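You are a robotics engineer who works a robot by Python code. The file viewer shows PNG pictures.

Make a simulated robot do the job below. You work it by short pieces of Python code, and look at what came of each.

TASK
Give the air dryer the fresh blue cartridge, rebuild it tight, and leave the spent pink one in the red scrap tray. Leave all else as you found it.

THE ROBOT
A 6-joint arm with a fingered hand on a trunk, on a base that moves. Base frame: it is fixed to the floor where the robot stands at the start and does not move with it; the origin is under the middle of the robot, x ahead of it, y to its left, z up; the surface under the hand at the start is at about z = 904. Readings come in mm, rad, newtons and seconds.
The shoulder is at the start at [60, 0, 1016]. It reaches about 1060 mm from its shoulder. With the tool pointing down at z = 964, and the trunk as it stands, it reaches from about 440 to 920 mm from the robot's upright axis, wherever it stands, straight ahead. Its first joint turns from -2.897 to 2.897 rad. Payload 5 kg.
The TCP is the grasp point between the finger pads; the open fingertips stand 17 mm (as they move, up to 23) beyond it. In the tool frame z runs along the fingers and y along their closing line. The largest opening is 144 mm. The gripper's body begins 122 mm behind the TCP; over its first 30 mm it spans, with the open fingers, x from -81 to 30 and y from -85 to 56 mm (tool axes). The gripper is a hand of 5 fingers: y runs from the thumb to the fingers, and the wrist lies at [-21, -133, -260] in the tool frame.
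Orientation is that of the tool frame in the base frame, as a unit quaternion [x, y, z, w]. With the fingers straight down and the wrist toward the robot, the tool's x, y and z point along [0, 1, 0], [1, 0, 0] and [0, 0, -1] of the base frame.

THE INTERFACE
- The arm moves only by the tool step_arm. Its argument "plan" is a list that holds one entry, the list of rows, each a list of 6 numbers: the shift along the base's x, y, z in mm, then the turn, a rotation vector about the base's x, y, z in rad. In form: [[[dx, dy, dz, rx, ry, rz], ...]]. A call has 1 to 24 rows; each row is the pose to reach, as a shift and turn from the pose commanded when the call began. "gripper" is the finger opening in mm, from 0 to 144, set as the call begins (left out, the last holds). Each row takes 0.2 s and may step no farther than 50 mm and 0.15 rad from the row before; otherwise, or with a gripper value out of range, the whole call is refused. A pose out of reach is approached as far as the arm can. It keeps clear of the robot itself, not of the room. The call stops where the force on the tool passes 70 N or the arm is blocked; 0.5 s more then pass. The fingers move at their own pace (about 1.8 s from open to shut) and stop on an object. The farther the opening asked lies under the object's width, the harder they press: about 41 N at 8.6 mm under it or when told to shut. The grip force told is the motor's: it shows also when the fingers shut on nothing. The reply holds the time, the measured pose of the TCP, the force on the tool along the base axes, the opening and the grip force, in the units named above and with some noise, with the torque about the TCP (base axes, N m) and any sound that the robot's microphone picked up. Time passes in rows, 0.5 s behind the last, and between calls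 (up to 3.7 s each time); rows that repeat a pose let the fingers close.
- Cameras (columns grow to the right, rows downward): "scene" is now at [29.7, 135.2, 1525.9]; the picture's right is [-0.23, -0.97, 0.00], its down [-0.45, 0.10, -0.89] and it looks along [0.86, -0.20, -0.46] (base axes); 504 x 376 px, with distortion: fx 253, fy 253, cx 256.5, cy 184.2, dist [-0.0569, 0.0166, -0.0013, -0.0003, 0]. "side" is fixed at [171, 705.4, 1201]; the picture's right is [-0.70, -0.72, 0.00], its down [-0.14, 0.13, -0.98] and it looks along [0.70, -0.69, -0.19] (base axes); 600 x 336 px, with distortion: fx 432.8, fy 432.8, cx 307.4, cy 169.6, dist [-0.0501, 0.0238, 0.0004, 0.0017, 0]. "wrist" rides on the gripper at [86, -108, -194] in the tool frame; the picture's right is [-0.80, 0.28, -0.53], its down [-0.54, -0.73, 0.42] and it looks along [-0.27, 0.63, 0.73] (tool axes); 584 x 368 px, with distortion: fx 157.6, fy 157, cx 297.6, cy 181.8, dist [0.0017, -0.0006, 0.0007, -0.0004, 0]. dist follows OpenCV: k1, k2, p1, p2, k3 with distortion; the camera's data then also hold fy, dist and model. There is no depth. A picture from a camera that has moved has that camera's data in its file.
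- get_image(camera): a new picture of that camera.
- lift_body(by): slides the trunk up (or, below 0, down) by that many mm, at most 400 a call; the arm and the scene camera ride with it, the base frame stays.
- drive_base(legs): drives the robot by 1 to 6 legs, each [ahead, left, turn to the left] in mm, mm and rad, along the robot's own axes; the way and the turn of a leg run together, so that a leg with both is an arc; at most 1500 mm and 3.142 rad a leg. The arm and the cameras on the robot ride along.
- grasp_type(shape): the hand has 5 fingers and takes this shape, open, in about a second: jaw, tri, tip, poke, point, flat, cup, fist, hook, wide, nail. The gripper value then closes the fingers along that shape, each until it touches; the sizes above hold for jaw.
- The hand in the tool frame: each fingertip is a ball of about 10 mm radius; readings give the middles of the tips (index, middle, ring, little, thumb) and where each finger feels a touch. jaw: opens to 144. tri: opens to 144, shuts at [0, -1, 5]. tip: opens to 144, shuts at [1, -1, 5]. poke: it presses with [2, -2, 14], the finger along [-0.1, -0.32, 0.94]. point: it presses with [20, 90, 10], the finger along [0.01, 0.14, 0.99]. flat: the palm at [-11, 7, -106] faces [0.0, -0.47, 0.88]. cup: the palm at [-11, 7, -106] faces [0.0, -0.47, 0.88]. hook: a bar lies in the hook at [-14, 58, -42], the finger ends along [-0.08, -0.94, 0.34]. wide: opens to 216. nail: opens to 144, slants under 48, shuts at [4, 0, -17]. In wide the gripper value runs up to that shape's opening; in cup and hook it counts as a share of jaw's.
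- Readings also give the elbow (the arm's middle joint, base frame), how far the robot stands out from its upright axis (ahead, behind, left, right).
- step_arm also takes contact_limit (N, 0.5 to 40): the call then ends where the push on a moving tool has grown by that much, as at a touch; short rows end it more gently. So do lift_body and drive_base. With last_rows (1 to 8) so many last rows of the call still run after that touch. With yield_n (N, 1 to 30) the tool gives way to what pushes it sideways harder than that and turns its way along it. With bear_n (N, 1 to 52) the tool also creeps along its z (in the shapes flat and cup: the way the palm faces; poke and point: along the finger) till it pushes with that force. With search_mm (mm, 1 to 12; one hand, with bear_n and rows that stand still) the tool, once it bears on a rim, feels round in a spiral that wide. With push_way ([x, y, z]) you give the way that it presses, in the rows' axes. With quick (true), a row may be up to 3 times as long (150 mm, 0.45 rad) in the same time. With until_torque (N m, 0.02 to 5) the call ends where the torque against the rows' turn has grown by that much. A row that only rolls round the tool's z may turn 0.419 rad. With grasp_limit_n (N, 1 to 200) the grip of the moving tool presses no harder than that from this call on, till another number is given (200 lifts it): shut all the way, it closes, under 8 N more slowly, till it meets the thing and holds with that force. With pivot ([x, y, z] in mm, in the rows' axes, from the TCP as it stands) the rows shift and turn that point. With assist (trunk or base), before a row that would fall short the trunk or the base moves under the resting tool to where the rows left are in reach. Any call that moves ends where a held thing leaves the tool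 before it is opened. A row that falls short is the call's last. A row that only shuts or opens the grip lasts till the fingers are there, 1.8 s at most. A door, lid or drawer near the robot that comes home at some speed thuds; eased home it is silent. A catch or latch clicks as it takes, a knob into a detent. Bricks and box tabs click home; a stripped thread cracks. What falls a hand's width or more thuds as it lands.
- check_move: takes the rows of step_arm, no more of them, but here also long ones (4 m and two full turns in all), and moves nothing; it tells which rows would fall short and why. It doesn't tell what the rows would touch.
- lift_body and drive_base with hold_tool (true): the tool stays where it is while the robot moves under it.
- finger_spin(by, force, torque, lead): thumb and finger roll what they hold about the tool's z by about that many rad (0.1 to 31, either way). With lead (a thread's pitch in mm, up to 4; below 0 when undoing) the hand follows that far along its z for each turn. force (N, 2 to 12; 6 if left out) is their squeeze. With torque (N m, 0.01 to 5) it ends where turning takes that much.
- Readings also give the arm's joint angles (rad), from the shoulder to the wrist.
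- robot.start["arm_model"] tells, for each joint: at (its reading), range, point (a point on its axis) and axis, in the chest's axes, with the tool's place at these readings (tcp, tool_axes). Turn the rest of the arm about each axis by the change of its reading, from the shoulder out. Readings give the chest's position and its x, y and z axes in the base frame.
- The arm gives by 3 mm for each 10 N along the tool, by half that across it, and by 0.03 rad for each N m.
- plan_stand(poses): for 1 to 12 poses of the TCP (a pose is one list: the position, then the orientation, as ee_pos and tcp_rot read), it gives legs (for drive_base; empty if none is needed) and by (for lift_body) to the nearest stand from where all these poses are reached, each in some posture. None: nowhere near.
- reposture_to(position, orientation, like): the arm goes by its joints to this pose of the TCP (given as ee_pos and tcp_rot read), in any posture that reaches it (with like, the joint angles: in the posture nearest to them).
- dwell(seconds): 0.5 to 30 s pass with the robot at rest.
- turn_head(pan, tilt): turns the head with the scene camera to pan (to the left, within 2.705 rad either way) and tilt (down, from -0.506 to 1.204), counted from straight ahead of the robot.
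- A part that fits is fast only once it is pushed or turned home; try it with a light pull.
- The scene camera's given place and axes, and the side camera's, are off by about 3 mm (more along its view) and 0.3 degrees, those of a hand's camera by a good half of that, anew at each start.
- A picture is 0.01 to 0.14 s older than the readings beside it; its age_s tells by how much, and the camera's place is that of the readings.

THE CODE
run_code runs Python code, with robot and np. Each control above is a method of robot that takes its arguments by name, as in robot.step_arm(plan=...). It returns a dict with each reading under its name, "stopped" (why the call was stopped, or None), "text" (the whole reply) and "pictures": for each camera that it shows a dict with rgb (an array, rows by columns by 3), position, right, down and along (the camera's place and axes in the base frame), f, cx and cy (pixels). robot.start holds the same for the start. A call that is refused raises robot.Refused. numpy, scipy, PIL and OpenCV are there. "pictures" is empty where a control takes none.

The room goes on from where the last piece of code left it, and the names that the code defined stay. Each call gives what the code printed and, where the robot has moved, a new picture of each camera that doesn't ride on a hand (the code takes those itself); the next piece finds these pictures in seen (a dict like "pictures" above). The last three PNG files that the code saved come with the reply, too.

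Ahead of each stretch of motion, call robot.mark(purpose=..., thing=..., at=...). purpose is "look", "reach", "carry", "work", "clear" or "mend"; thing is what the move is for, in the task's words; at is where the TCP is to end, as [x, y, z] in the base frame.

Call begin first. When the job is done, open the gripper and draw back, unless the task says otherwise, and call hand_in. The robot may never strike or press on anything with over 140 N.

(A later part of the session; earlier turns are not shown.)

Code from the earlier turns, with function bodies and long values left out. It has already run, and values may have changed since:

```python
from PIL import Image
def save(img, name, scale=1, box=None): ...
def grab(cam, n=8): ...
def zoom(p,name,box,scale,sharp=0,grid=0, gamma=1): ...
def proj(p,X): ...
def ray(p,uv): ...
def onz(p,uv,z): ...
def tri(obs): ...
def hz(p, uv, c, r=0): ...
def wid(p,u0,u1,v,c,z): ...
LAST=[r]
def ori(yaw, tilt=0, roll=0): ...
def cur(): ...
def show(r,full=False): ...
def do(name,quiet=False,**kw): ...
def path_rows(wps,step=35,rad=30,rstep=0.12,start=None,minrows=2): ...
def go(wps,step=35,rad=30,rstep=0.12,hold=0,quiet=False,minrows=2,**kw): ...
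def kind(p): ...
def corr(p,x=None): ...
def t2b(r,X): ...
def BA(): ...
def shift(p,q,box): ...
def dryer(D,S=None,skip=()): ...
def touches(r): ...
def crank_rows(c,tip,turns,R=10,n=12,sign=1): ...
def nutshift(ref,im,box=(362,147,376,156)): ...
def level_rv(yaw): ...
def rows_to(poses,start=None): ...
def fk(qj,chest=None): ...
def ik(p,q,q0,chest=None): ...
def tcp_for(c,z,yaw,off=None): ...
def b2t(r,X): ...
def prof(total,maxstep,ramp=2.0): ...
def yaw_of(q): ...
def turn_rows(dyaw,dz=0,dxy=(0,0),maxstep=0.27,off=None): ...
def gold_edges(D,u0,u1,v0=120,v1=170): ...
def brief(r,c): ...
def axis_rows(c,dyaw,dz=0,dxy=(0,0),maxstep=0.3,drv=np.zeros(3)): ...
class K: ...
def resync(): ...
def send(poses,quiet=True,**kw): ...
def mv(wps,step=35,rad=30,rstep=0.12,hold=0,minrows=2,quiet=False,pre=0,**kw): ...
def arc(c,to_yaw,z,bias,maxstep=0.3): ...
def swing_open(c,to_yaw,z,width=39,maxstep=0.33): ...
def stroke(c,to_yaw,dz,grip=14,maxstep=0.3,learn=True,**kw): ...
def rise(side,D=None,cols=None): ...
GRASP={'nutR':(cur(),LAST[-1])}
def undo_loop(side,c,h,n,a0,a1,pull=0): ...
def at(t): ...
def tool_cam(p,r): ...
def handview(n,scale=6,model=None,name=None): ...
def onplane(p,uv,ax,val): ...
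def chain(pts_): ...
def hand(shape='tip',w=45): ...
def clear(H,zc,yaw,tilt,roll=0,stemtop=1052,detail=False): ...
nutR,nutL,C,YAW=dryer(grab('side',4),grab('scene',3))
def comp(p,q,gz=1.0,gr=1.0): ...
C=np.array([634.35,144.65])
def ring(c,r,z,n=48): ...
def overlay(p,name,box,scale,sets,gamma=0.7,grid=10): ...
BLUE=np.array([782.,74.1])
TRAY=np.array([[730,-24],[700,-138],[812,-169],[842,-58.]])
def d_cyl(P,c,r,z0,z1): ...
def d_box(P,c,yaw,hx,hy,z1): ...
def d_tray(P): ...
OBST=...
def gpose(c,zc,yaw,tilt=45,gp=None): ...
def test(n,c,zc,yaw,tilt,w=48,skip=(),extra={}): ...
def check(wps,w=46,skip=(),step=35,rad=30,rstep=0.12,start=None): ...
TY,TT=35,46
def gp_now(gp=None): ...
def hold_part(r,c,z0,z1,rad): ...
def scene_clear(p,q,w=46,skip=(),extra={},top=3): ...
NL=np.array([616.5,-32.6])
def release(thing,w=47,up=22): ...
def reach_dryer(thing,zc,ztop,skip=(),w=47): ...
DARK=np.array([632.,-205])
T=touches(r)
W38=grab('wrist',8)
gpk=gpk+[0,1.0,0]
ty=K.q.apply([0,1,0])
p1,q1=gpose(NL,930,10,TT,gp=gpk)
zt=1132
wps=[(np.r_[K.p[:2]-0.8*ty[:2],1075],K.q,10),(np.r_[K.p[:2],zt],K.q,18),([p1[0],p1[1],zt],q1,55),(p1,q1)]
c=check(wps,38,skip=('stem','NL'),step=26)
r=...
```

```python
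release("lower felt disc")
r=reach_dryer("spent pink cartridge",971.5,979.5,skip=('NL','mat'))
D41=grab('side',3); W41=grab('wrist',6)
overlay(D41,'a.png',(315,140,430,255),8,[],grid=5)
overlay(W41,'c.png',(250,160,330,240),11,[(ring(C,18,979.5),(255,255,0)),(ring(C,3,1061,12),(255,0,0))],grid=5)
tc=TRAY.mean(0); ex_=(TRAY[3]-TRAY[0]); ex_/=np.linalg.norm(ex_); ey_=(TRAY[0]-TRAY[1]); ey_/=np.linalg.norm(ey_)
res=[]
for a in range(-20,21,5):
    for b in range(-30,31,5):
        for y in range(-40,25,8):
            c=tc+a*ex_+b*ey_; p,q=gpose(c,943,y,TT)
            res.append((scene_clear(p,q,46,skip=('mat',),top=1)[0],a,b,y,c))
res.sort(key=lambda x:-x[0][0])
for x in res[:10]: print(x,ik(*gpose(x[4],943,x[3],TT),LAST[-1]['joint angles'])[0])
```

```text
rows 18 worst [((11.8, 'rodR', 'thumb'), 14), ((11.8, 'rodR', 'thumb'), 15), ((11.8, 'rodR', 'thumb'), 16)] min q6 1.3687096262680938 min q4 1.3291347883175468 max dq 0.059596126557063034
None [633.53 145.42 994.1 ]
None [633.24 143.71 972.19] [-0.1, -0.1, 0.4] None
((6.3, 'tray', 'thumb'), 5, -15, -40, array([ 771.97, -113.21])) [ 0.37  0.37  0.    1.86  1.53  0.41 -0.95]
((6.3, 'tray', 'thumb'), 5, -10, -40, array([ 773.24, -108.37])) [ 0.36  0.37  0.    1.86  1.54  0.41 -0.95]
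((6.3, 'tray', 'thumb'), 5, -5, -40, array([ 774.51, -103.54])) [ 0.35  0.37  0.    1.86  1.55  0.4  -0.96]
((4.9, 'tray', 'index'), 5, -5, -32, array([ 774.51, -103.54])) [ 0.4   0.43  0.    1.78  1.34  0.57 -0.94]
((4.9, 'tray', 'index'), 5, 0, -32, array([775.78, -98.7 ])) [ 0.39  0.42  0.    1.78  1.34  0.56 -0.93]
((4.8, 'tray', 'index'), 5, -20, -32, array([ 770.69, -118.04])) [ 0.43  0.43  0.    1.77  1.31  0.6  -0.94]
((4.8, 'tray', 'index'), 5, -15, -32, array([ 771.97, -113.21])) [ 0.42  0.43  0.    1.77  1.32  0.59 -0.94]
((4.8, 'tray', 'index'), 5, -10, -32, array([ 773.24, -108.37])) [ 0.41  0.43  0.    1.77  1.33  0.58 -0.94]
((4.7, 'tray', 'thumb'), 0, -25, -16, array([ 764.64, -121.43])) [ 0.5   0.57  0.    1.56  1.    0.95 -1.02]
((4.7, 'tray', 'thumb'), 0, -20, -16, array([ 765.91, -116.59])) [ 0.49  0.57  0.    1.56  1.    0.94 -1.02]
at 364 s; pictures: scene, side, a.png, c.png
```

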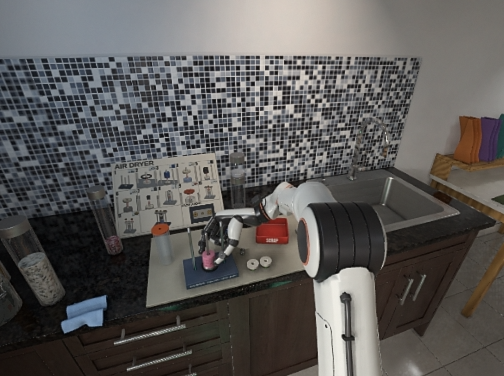

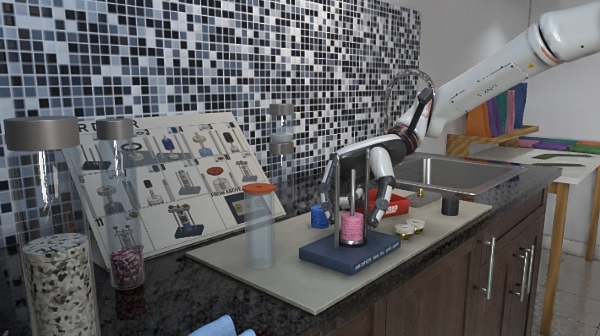

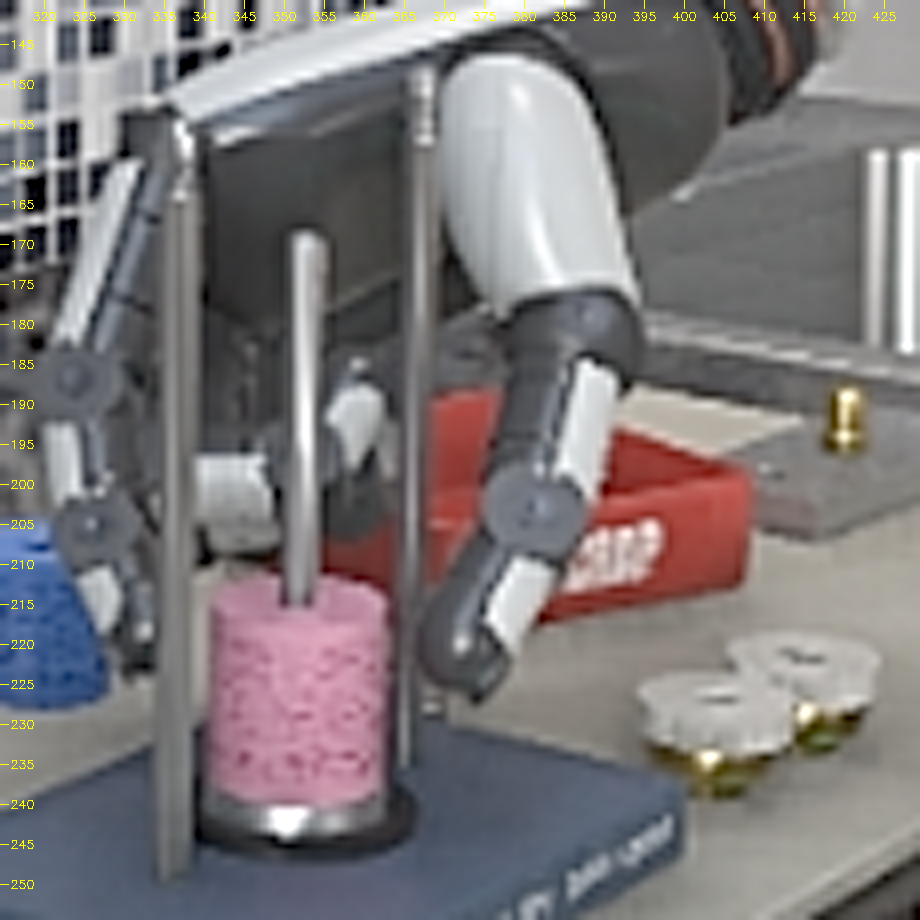

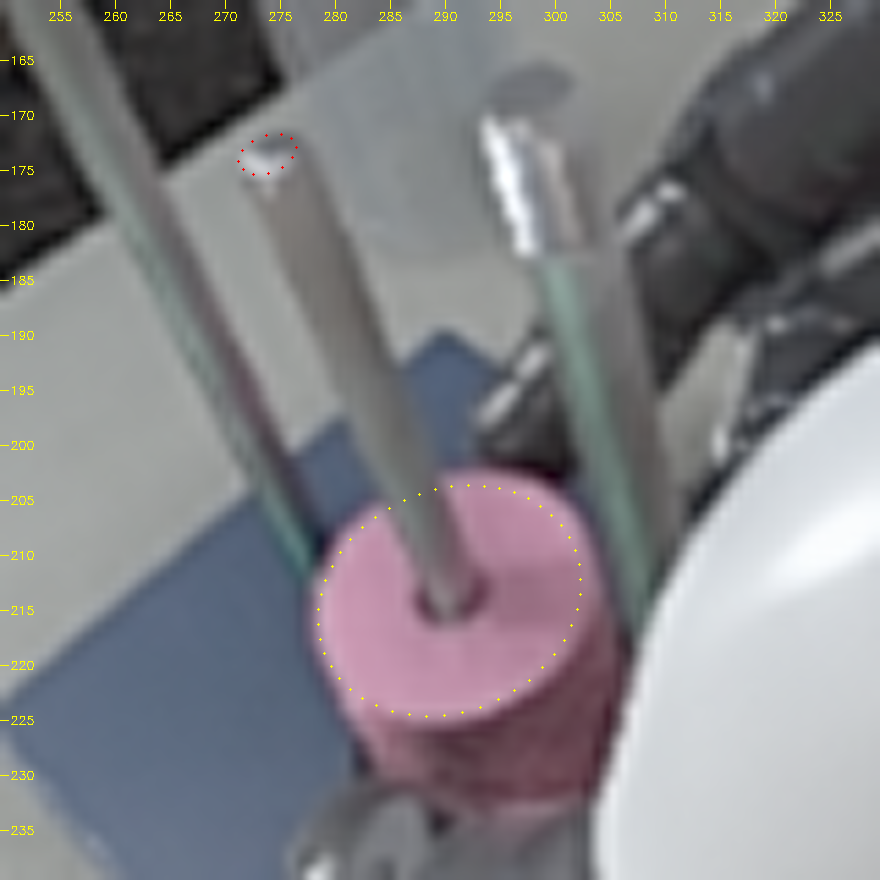

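```python
r=send([(K.p,K.q)],gripper=0,grasp_limit_n=10,quiet=False); T=touches(r); print(T)
GRASP['pink_up']=(K.p.copy(),K.q,cur()); W42=grab('wrist',8); r42=r
gpk=b2t(r,np.r_[C,939.5]); print(gpk)
res=[]
for t in (36,40):
  for a in range(-15,16,5):
    for b in range(-25,26,5):
        for y in range(-30,35,8):
            c=tc+a*ex_+b*ey_; p,q=gpose(c,912.5+(3 if t==36 else 2),y,t,gp=gpk)
            res.append((scene_clear(p,q,44,skip=('mat',),top=1)[0],a,b,y,t,c))
res.sort(key=lambda x:-x[0][0])
for x in res[:14]: print(x,ik(*gpose(x[5],915,x[3],x[4],gp=gpk),LAST[-1]['joint angles'])[0])
if T and T[0] is not None and T[4] is not None and 26<r['width']<40:
    hold_part(r,C,939.5,979.5,19)
    robot.mark(purpose="carry", thing="spent pink cartridge to the red scrap tray", at=[*tc,947])
    r=send([(K.p+[0.3,0.3,d],K.q) for d in (3,8,13,18)],contact_limit=5); print(r['stopped'],r['ft_force'])
    D43=grab('side',3); overlay(D43,'a.png',(315,160,395,255),10,[],grid=5)
```

```text
t: 365.1 | ee_pos: [637.1, 142.4, 976.7] | tcp_rot: [0.426, 0.815, 0.181, -0.348] | ft_force: [1.2, 0.2, 0.3] | mean force: [-0.03, 0.08, 0.19] | ft_torque: [0.01, -0.02, -0.02] | width: 35.7 | finger_force: 10.3 | fingertips: [[0.4, 25.7, 4.8], [-12.0, -5.6, -74.7], [-34.4, -9.5, -85.5], [-50.3, -10.9, -95.0], [0.7, -27.5, 4.0]] | touch: [[-0.5, 19.7, 3.2], -, -, -, [-0.3, -18.3, 3.3]] | joint angles: [0.171, 0.524, 0.0, 1.543, 0.606, 1.527, -1.382] | joints allow a turn about the tool's z of: [2.269, -1.222]
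[array([652.14, 155.26, 974.1 ]), None, None, None, array([620.84, 133.73, 974.23])]
[-24.49  -0.92  28.22]
((16.1, 'tray', 'thumb'), 0, 0, 34, 36, array([771.  , -97.25])) [ 0.42  1.29  0.    0.21  0.16  2.09 -1.41]
((16.0, 'tray', 'thumb'), 5, 0, 34, 36, array([775.78, -98.7 ])) [ 0.42  1.29  0.    0.21  0.17  2.08 -1.41]
((15.5, 'tray', 'ring'), 0, 0, 26, 36, array([771.  , -97.25])) [ 0.43  1.02  0.    0.7   0.33  1.76 -1.33]
((15.2, 'tray', 'thumb'), 0, -5, 26, 36, array([ 769.73, -102.09])) [ 0.44  1.02  0.    0.69  0.33  1.77 -1.33]
((14.8, 'tray', 'ring'), -5, 0, 34, 36, array([766.22, -95.8 ])) [ 0.42  1.29  0.    0.21  0.15  2.1  -1.42]
((14.6, 'tray', 'thumb'), 0, -10, 18, 36, array([ 768.46, -106.92])) [ 0.45  0.88  0.    0.93  0.44  1.55 -1.25]
((14.6, 'tray', 'little'), 0, -5, 18, 36, array([ 769.73, -102.09])) [ 0.44  0.88  0.    0.94  0.45  1.55 -1.24]
((14.4, 'tray', 'index'), 5, 0, 26, 36, array([775.78, -98.7 ])) [ 0.43  1.05  0.    0.64  0.32  1.78 -1.32]
((14.3, 'tray', 'index'), 5, -5, 26, 36, array([ 774.51, -103.54])) [ 0.44  1.05  0.    0.63  0.31  1.79 -1.32]
((13.9, 'tray', 'little'), 0, 0, 18, 36, array([771.  , -97.25])) [ 0.44  0.87  0.    0.95  0.45  1.54 -1.24]
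((13.9, 'tray', 'index'), 10, 0, 34, 36, array([ 780.57, -100.15])) [ 0.42  1.29  0.    0.21  0.18  2.07 -1.4 ]
((13.8, 'tray', 'little'), 0, 5, 18, 36, array([772.27, -92.41])) [ 0.43  0.87  0.    0.95  0.46  1.53 -1.23]
((13.8, 'tray', 'index'), 0, 5, 26, 36, array([772.27, -92.41])) [ 0.42  1.01  0.    0.71  0.34  1.75 -1.32]
((13.8, 'tray', 'index'), 5, 5, 26, 36, array([777.06, -93.87])) [ 0.42  1.04  0.    0.65  0.33  1.77 -1.31]
None [-0.8, 0.1, -0.2]
at 366 s; pictures: scene, side, a.png
```

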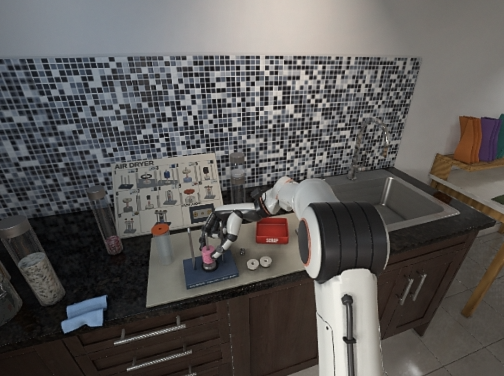

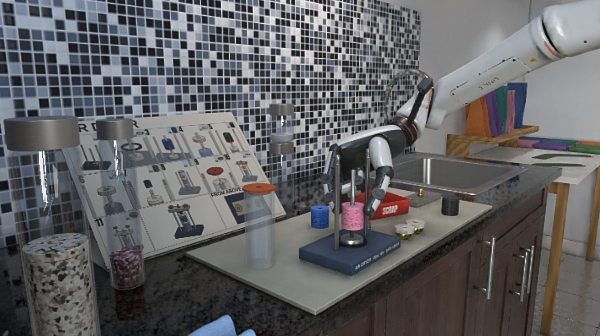

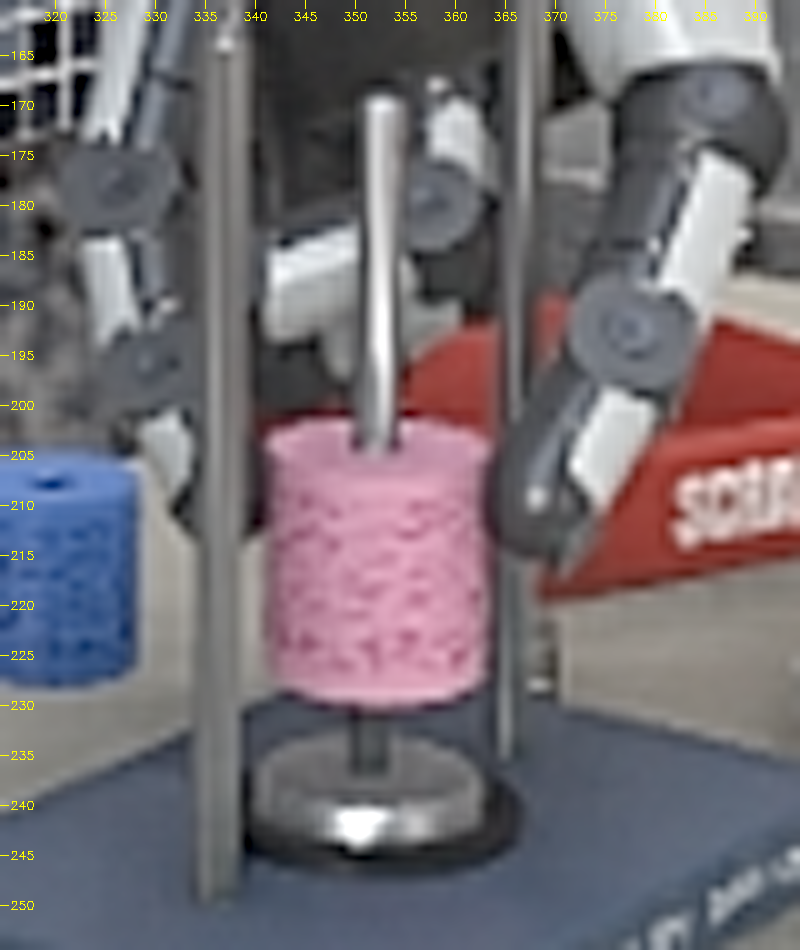

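```python
PK=np.array([769.5,-101.])
p1,q1=gpose(PK,924,16,38,gp=gpk); zt=1150
wps=[(np.r_[K.p[:2],zt],K.q,22),([p1[0],p1[1],zt-15],q1,70),(p1,q1)]
c=check(wps,38,skip=('stem',),step=32)
if c>6:
    r=mv(wps,step=32); print(gp_now(gpk))
    W44=grab('wrist',6); D44=grab('side',3); S44=grab('scene',3)
    overlay(W44,'c.png',(220,150,360,280),7,[(np.array([[*t,944] for t in TRAY]),(255,255,0))],grid=10)
    r=send([(K.p+[0,0,-d],K.q) for d in (3,6,8,10,12,14,16)],contact_limit=2); print(r['stopped'],gp_now(gpk),r['ft_force'],r.get('touch'))
    overlay(grab('scene',3),'b.png',(235,180,335,260),9,[],grid=10)
```

```text
rows 21 worst [((8.8, 'rodR', 'thumb'), 0), ((8.8, 'rodR', 'thumb'), 1), ((8.8, 'rodR', 'thumb'), 2)] min q6 1.5425940062368302 min q4 0.6129229068252936 max dq 0.11811088133915593
t: 371.0 | ee_pos: [769.7, -99.3, 960.9] | tcp_rot: [0.571, 0.754, 0.196, -0.26] | ft_force: [-0.2, 0.2, -1.3] | ft_torque: [0.01, 0.0, 0.01] | width: 35.9 | finger_force: 10.0 | fingertips: [[0.4, 25.7, 4.8], [-11.4, -2.7, -83.6], [-36.0, -6.2, -92.9], [-53.0, -8.0, -99.9], [-0.2, -27.3, 3.9]] | touch: [[-1.4, 18.8, 4.2], -, -, -, [-1.5, -19.7, 3.4]] | joint angles: [0.452, 0.848, 0.0, 0.977, 0.475, 1.536, -1.215] | joints allow a turn about the tool's z of: [1.571, -0.524]
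   err [-0.15 -0.4  -0.41] [-0.03  0.07 -0.25]
[ 769.29 -101.42  923.59]
stopped in row 7: the force on the tool changed by as much as was asked; the commanded pose now lies on the row's line, as far along as the tool got [ 768.49 -101.82  908.49] [-0.2, 0.8, 0.3] [[-2.1, 18.5, 3.8], None, None, None, [-0.7, -18.8, 3.1]]
at 373 s; pictures: scene, side, c.png, b.png
```

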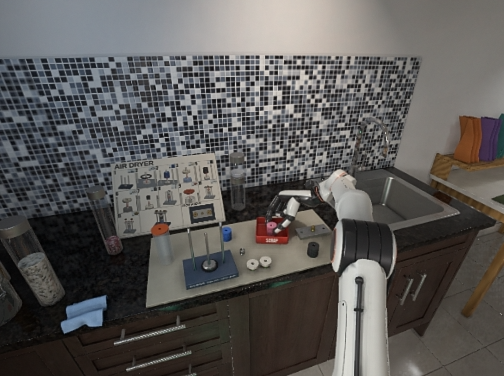

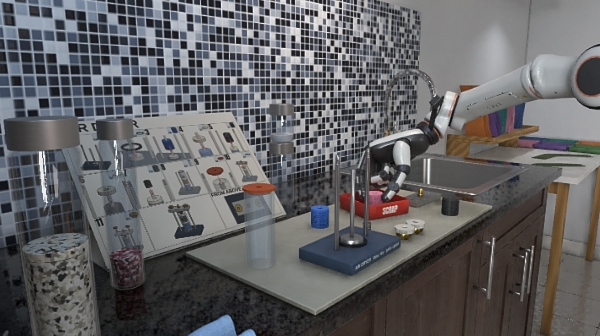

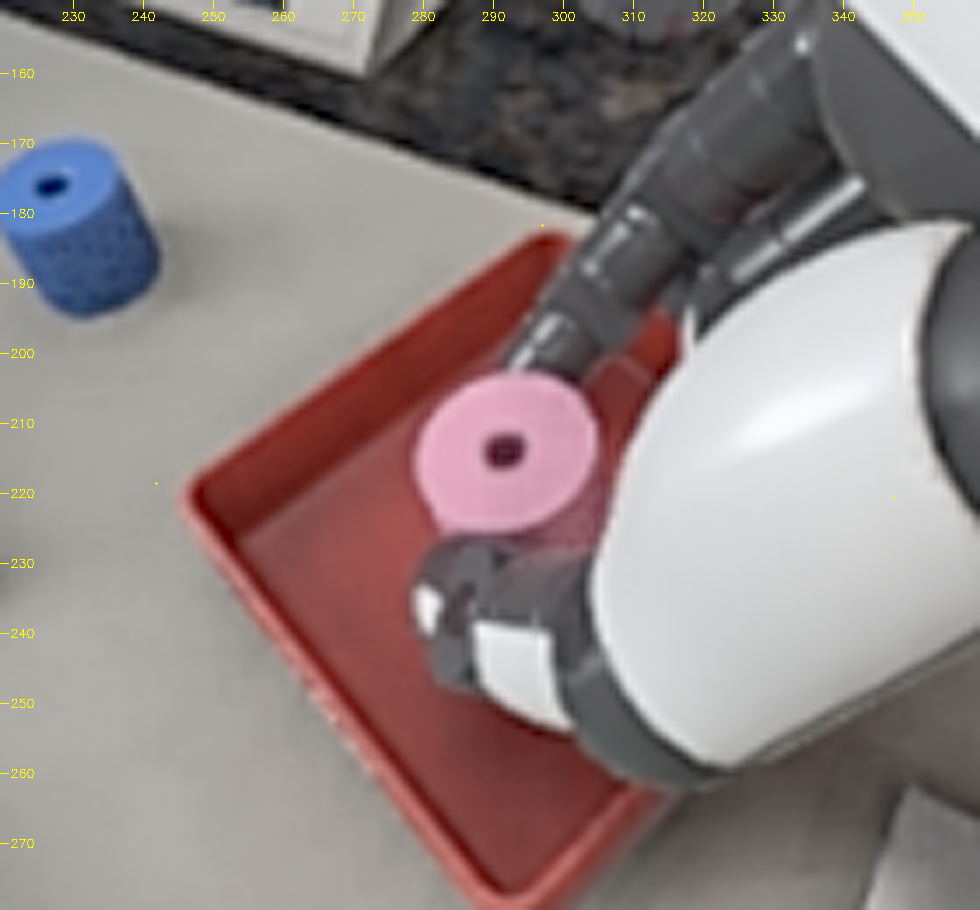

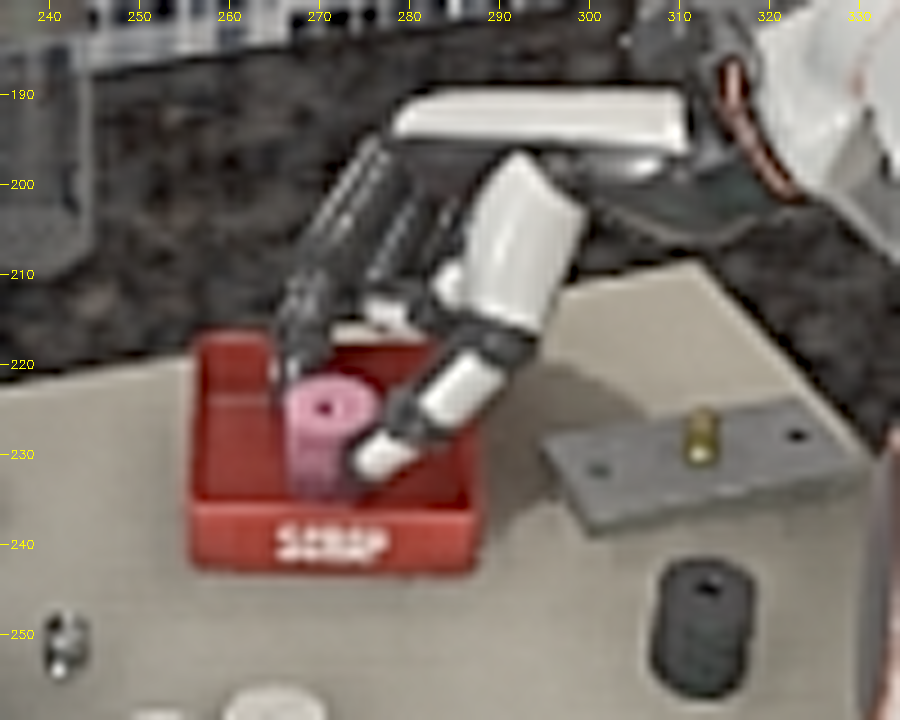

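```python
release("spent pink cartridge",w=46,up=30)
OBST['pink']=lambda P:d_cyl(P,PK,19,900,951)
BY=22
p1,q1=gpose(BLUE,968,BY,TT)
robot.mark(purpose="reach", thing="fresh blue cartridge", at=gpose(BLUE,941,BY,TT)[0].tolist())
wps=[(np.r_[K.p[:2],1000],K.q,22),([p1[0],p1[1],1000],q1,25),(p1,q1)]
if check(wps,48,skip=('pink',),step=32)>8:
    r=mv(wps,step=32,gripper=49)
    W45=grab('wrist',8); D45=grab('side',3); r45=r
    overlay(W45,'c.png',(255,185,325,255),12,[(ring(BLUE,18.5,947.8),(255,255,0))],grid=5)
    overlay(D45,'a.png',(280,150,420,240),8,[(ring(BLUE,18.5,947.8),(255,255,0))],grid=10)
```

```text
rows 10 worst [((14.2, 'blue', 'index'), 9), ((18.0, 'blue', 'index'), 8), ((29.2, 'tray', 'thumb'), 0)] min q6 1.495868587682058 min q4 0.9162584154724728 max dq 0.035566263076210525
t: 377.8 | ee_pos: [784.7, 74.0, 972.2] | tcp_rot: [0.512, 0.766, 0.217, -0.323] | ft_force: [-1.1, 0.7, 0.5] | ft_torque: [-0.01, 0.01, 0.0] | width: 50.3 | finger_force: 0.0 | fingertips: [[-0.2, 34.9, 5.9], [-12.1, -4.7, -66.6], [-34.6, -10.4, -78.4], [-51.2, -11.5, -87.9], [0.9, -35.3, 3.9]] | joint angles: [0.241, 0.843, 0.0, 1.021, 0.6, 1.496, -1.121] | joints allow a turn about the tool's z of: [1.396, -0.698]
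   err [0.98 3.08 1.01] [-0.16 -0.17  0.44]
at 378 s; pictures: scene, side, c.png, a.png
```

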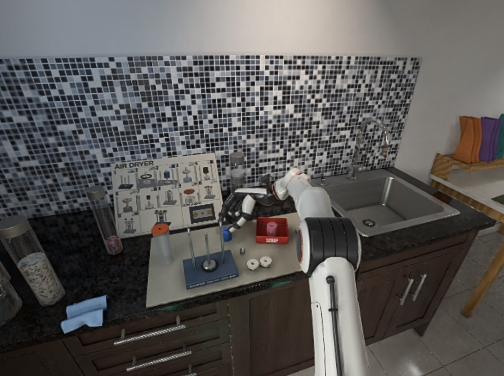

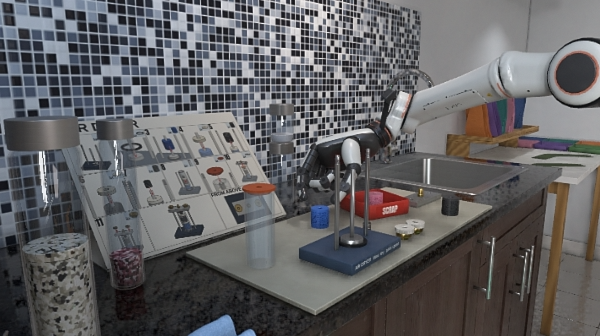

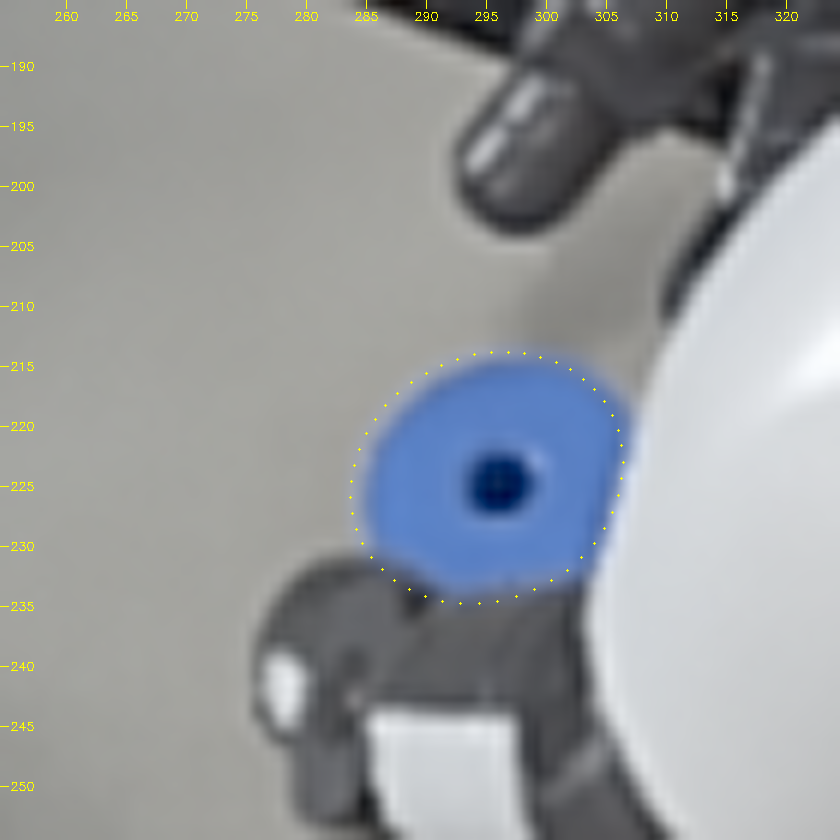

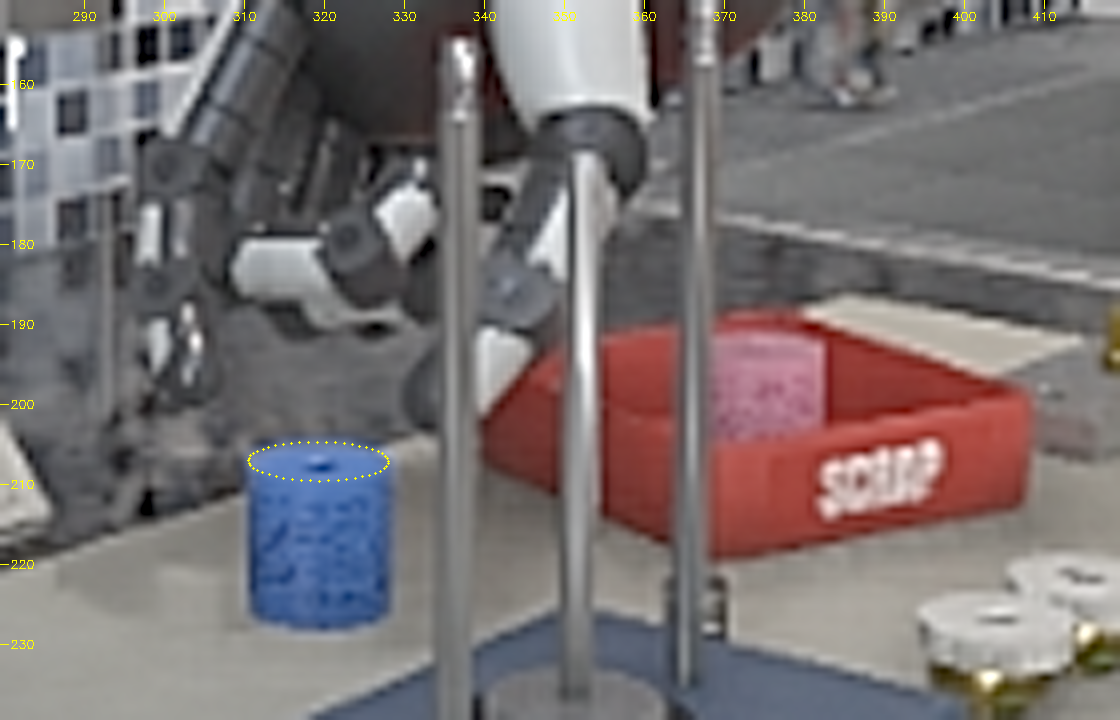

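```python
b=onz(corr(W45),(296.0,224.7),947.8); print(b)
BL=0.7*b[:2]+0.3*BLUE
r=mv([comp(*gpose(BL,940,BY,TT),0.8,0.6)],step=8,contact_limit=3,quiet=True,gripper=46)
print(r['stopped'],gp_now(),r.get('touch'),np.degrees((cur()[1]*ori(BY,TT).inv()).as_rotvec()))
W46=grab('wrist',8); r46=r
r=send([(K.p,K.q)],gripper=0,grasp_limit_n=10,quiet=False); T=touches(r); print(T)
W47=grab('wrist',8); r47=r; D47=grab('side',3)
a=overlay(W46,'c.png',(260,185,320,245),11,[(ring(BL,18.5,947.8),(255,255,0))],grid=5); b=overlay(W47,'c.png',(260,185,320,245),11,[(ring(BL,18.5,947.8),(255,255,0))],grid=5)
Image.fromarray(np.hstack([a,b])).save('c.png')
overlay(D47,'a.png',(290,180,360,240),12,[],grid=5)
```

```text
[781.71  71.57 947.8 ]
None [781.3   68.58 942.4 ] None [-0.11 -0.16 -0.19]
t: 381.0 | ee_pos: [783.1, 65.7, 945.2] | tcp_rot: [0.516, 0.763, 0.219, -0.322] | ft_force: [0.3, 0.6, -0.9] | mean force: [-0.2, 0.01, 0.29] | ft_torque: [-0.01, -0.02, -0.01] | width: 32.5 | finger_force: 9.9 | fingertips: [[1.2, 23.7, 6.3], [-12.1, -4.7, -74.0], [-34.8, -10.6, -85.7], [-51.1, -10.8, -92.7], [0.5, -27.3, 4.0]] | touch: [[-0.4, 16.2, 5.0], -, -, -, [-0.2, -19.4, 4.6]] | joint angles: [0.248, 0.859, 0.0, 1.066, 0.632, 1.454, -1.159] | joints allow a turn about the tool's z of: [1.571, -0.698]
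[array([796.92,  74.79, 941.46]), None, None, None, array([763.92,  61.43, 941.81])]
at 381 s; pictures: scene, side, c.png, a.png
```

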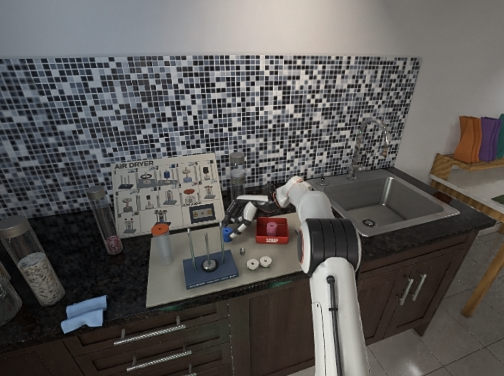

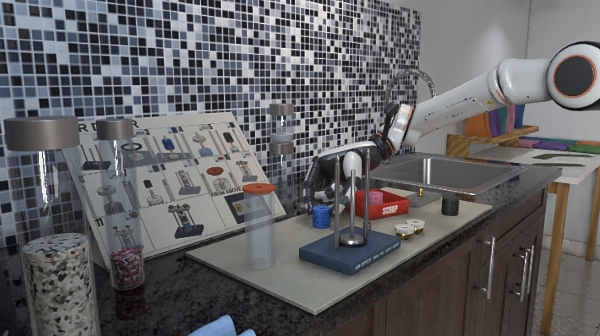

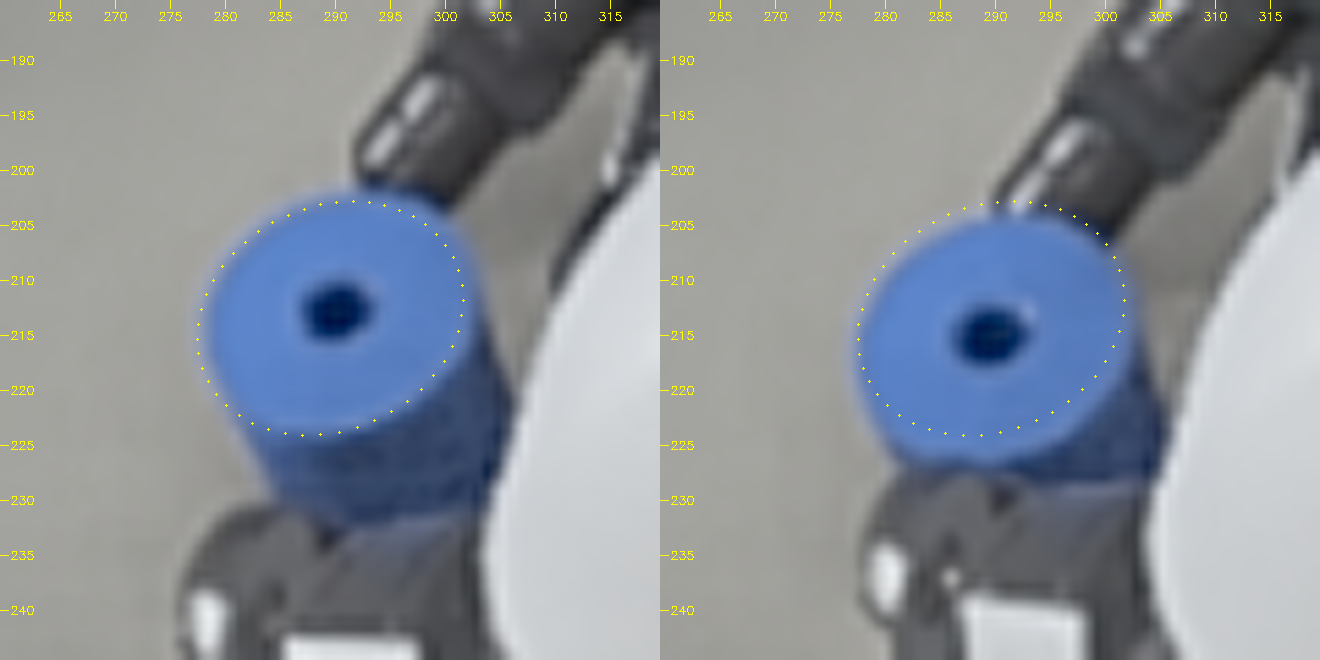

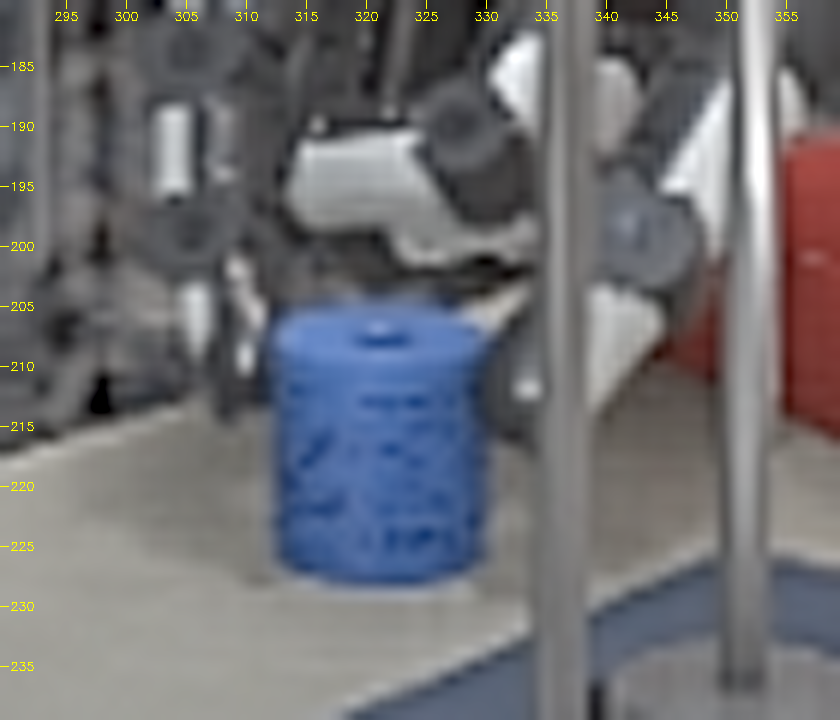

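```python
prev=None
for p,e,dq in K.log[-42:]:
    print(p, 'step',(p-prev) if prev is not None else '', 'err',e,np.degrees(dq)); prev=p
print([ (r['t'],r['chest position']) for r in LAST[-12:]])
```

```text
[ 740. -255.  950.] step  err [ 1.  -2.2 -0.3] [-0.08 -0.    0.34]
[ 739.6 -256.4  947.3] step [-0.4 -1.4 -2.7] err [ 1.3 -0.8  1.7] [0. 0. 0.]
[ 635.05  144.94 1092.  ] step [-104.55  401.34  144.7 ] err [-0.05  0.56 -0.1 ] [-0.09  0.06 -0.16]
[ 635.14  144.38 1053.06] step [  0.1   -0.56 -38.94] err [ 0.16  0.22 -1.86] [-0.14  0.1  -0.25]
[ 635.14  144.38 1053.06] step [0. 0. 0.] err [ 0.26  0.22 -1.86] [-0.14  0.1  -0.25]
[ 635.14  144.38 1078.06] step [ 0.  0. 25.] err [-0.04 -0.78  0.14] [-0.11 -0.06 -0.25]
[ 635.14  144.38 1228.06] step [  0.   0. 150.] err [ 1.36 -1.08 -0.96] [-0.21  0.   -0.25]
[ 715.  285. 1038.] step [  79.86  140.62 -190.06] err [ 0.6 -0.6 -0.5] [-0.14  0.1  -0.25]
[ 715.8  285.2 1072.7] step [ 0.8  0.2 34.7] err [ 0.7 -0.5 -2.2] [0. 0. 0.]
[ 635.11  144.62 1080.  ] step [ -80.69 -140.58    7.3 ] err [-0.11 -1.42 -0.1 ] [-0.09  0.06 -0.06]
[ 635.22  146.04 1054.36] step [  0.11   1.42 -25.64] err [ 1.18 -2.44 -0.26] [-0.14  0.1  -0.1 ]
[ 635.22  146.04 1054.36] step [0. 0. 0.] err [ 1.08 -2.44 -0.16] [-0.14  0.1  -0.1 ]
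[ 635.22  146.04 1092.36] step [ 0.  0. 38.] err [ 0.78 -0.84  0.04] [-0.11 -0.06 -0.1 ]
[690.05  31.7  935.  ] step [  54.83 -114.34 -157.36] err [ 0.15 -2.3  -0.8 ] [0.38 0.28 0.3 ]
[690.3  29.8 953.2] step [ 0.25 -1.9  18.2 ] err [-0.8  1.1  2.1] [0. 0. 0.]
[ 636.99  142.11 1078.47] step [-53.31 112.31 125.27] err [-0.59  1.49  0.83] [ 0.09 -0.09 -0.19]
[ 637.32  140.44 1035.53] step [  0.34  -1.66 -42.94] err [-0.62  1.46  0.77] [ 0.09 -0.23 -0.3 ]
[ 637.32  140.44 1035.53] step [0. 0. 0.] err [0.08 1.06 0.17] [ 0.09 -0.23 -0.3 ]
[ 637.32  140.44 1079.53] step [ 0.  0. 44.] err [ 0.48  0.56 -0.13] [-0.03 -0.22 -0.22]
[616.79   7.43 938.34] step [ -20.54 -133.01 -141.19] err [-0.39  2.27  0.56] [-0.2   0.17 -0.15]
[616.6   7.7 952.7] step [-0.19  0.27 14.36] err [-0.6 -1.3 -0.5] [-0.05 -0.15  0.12]
[ 636.74  141.94 1046.19] step [ 20.14 134.24  93.49] err [-0.44  0.26  0.01] [0.15 0.06 0.13]
[ 637.18  141.67 1020.18] step [  0.44  -0.26 -26.01] err [ 0.42 -1.17 -1.38] [0.23 0.09 0.19]
[ 637.18  141.67 1020.18] step [0. 0. 0.] err [ 0.42 -1.17 -1.28] [0.23 0.09 0.19]
[ 637.18  141.67 1038.18] step [ 0.  0. 18.] err [-0.58  0.53  0.32] [0.07 0.11 0.07]
[ 632.74 -210.13  948.41] step [  -4.44 -351.8   -89.77] err [-0.44 -0.37 -1.91] [ 0.13 -0.01  0.01]
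[ 633.5 -210.8  961.2] step [ 0.76 -0.67 12.79] err [1.1 0.7 0.5] [-0.18 -0.13 -0.14]
[ 636.74  141.94 1006.69] step [  3.24 352.74  45.49] err [-0.84 -0.34  0.31] [-0.17 -0.01  0.07]
[637.58 142.27 987.74] step [  0.84   0.34 -18.95] err [-0.28 -0.57  1.16] [-0.25 -0.01  0.11]
[637.58 142.27 987.74] step [0. 0. 0.] err [-0.28 -0.57  1.16] [-0.25 -0.01  0.11]
[ 637.58  142.27 1005.74] step [ 0.  0. 18.] err [-1.08 -0.37  1.06] [ 0.16 -0.22  0.04]
[616.93 -36.72 939.39] step [ -20.65 -179.    -66.35] err [-1.73 -0.98 -0.59] [0.24 0.04 0.15]
[618.6 -36.3 952. ] step [ 1.67  0.42 12.61] err [ 0.  -0.3  0.2] [-0.03  0.03 -0.08]
[636.74 141.94 998.69] step [ 18.14 178.24  46.69] err [-0.84  0.76 -1.39] [ 0.1  -0.27  0.03]
[637.58 141.17 975.8 ] step [  0.84  -0.76 -22.89] err [-1.98 -0.17 -0.4 ] [-0.01 -0.61 -0.05]
[637.58 141.17 975.8 ] step [0. 0. 0.] err [-0.48  1.23  0.9 ] [ 0.17  0.05 -0.14]
[637.88 141.47 993.8 ] step [ 0.3  0.3 18. ] err [-0.58  0.03 -0.9 ] [ 0.05  0.06 -0.05]
[769.85 -98.9  961.31] step [ 131.98 -240.37  -32.49] err [-0.15 -0.4  -0.41] [-0.03  0.07 -0.25]
[768.9 -99.7 975.8] step [-0.95 -0.8  14.49] err [-0.4  0.6  1.4] [ 0. -0. -0.]
[783.72  70.92 971.19] step [ 14.82 170.62  -4.61] err [0.98 3.08 1.01] [-0.16 -0.17  0.44]
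[782.53  66.07 942.38] step [ -1.19  -4.85 -28.81] err [ 0.47 -0.67  3.22] [-0.21 -0.26  0.08]
[782.53  66.07 942.38] step [0. 0. 0.] err [ 0.57 -0.37  2.82] [-0.21 -0.26  0.08]
[(355.6, [0.9, -0.5, 1014.8]), (357.9, [1.0, -0.5, 1014.9]), (361.9, [1.3, -0.0, 1014.9]), (363.6, [1.3, -0.0, 1014.8]), (365.1, [1.3, -0.0, 1014.9]), (366.3, [1.3, 0.1, 1014.8]), (371.0, [1.4, 0.4, 1016.0]), (373.1, [1.3, 0.4, 1015.9]), (375.6, [1.4, 0.4, 1015.9]), (377.8, [1.5, 0.9, 1016.0]), (379.7, [1.5, 0.8, 1016.0]), (381.0, [1.5, 0.9, 1015.9])]
at 381 s; pictures: none, as the robot has not moved
```

```python
X,res_=tri([(corr(W47),(289.5,215.0)),(corr(D47),(321.2,207.2))]); print(X,res_,onz(corr(W47),(289.5,215.0),948.8))
top=onz(corr(W47),(289.5,215.0),948.8)
gpk=b2t(r47,top-[0,0,40]); gpt=b2t(r47,top); print(gpk,gpt)
hold_part(r47,top[:2],908.8,948.8,19)
del OBST['blue']
robot.mark(purpose="carry", thing="fresh blue cartridge onto the stem", at=gpose(C,939.5,TY,TT,gp=gpk)[0].tolist())
p1,q1=gpose(C,1067,TY,TT,gp=gpk); zt=1152
wps=[(np.r_[K.p[:2],zt],ori(25,TT),75),([p1[0],p1[1],zt],q1,22),(p1,q1)]
if check(wps,38,skip=('mat','stem'),step=32)>6:
    r=mv(wps,step=32); print(gp_now(gpk))
def look_insert(r_,H,rad=18.5,sides=True):
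    D=grab('side',4); W=grab('wrist',8); S=grab('scene',4)
    b=t2b(r_,gpk); t=t2b(r_,gpt)
    sets=[(ring(b[:2],rad,b[2]),(255,255,0)),(ring(t[:2],rad,t[2]),(255,255,0)),(ring(t[:2],4.5,t[2],12),(255,255,0)),(ring(C,3,1060.5,12),(255,0,0)),(ring(C,3,1030,12),(255,0,0)),(ring(nutL,2.5,1090,12),(255,0,0))]
    overlay(D,'a.png',(330,130,376,196),18,sets,grid=5)
    overlay(S,'b.png',(185,208,227,252),24,sets,grid=5)
    overlay(W,'c.png',(260,185,320,245),15,sets,grid=5)
    return D,W,S
D48,W48,S48=look_insert(LAST[-1],40); r48=LAST[-1]
```

```text
[779.47  70.45 947.15] [array([-0.  , -0.21]), array([0.12, 0.08])] [778.63  69.2  948.8 ]
[-22.68  -2.92  28.88] [ 6.01 -2.85  1.01]
rows 15 worst [((19.7, 'tray', 'little'), 0), ((20.9, 'rodR', 'thumb'), 14), ((22.6, 'rodR', 'part'), 13)] min q6 1.4743063984500036 min q4 0.6253154807198097 max dq 0.14970264931891764
t: 384.5 | ee_pos: [638.6, 143.2, 1105.4] | tcp_rot: [0.422, 0.818, 0.182, -0.345] | ft_force: [-0.3, 0.1, 0.3] | ft_torque: [0.02, 0.0, -0.03] | width: 32.3 | finger_force: 10.0 | fingertips: [[1.2, 23.7, 6.3], [-12.1, -3.0, -83.6], [-36.9, -5.6, -93.2], [-52.3, -6.9, -99.8], [0.5, -27.3, 4.0]] | touch: [[0.9, 16.5, 4.3], -, -, -, [-0.6, -20.0, 3.9]] | joint angles: [0.168, 0.433, 0.0, 1.354, 0.476, 1.714, -1.222] | joints allow a turn about the tool's z of: [1.745, -1.047]
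   err [-1.02  0.98  2.02] [ 0.16 -0.35  0.26]
[ 633.54  145.71 1069.  ]
at 384 s; pictures: scene, side, a.png, b.png, c.png
```

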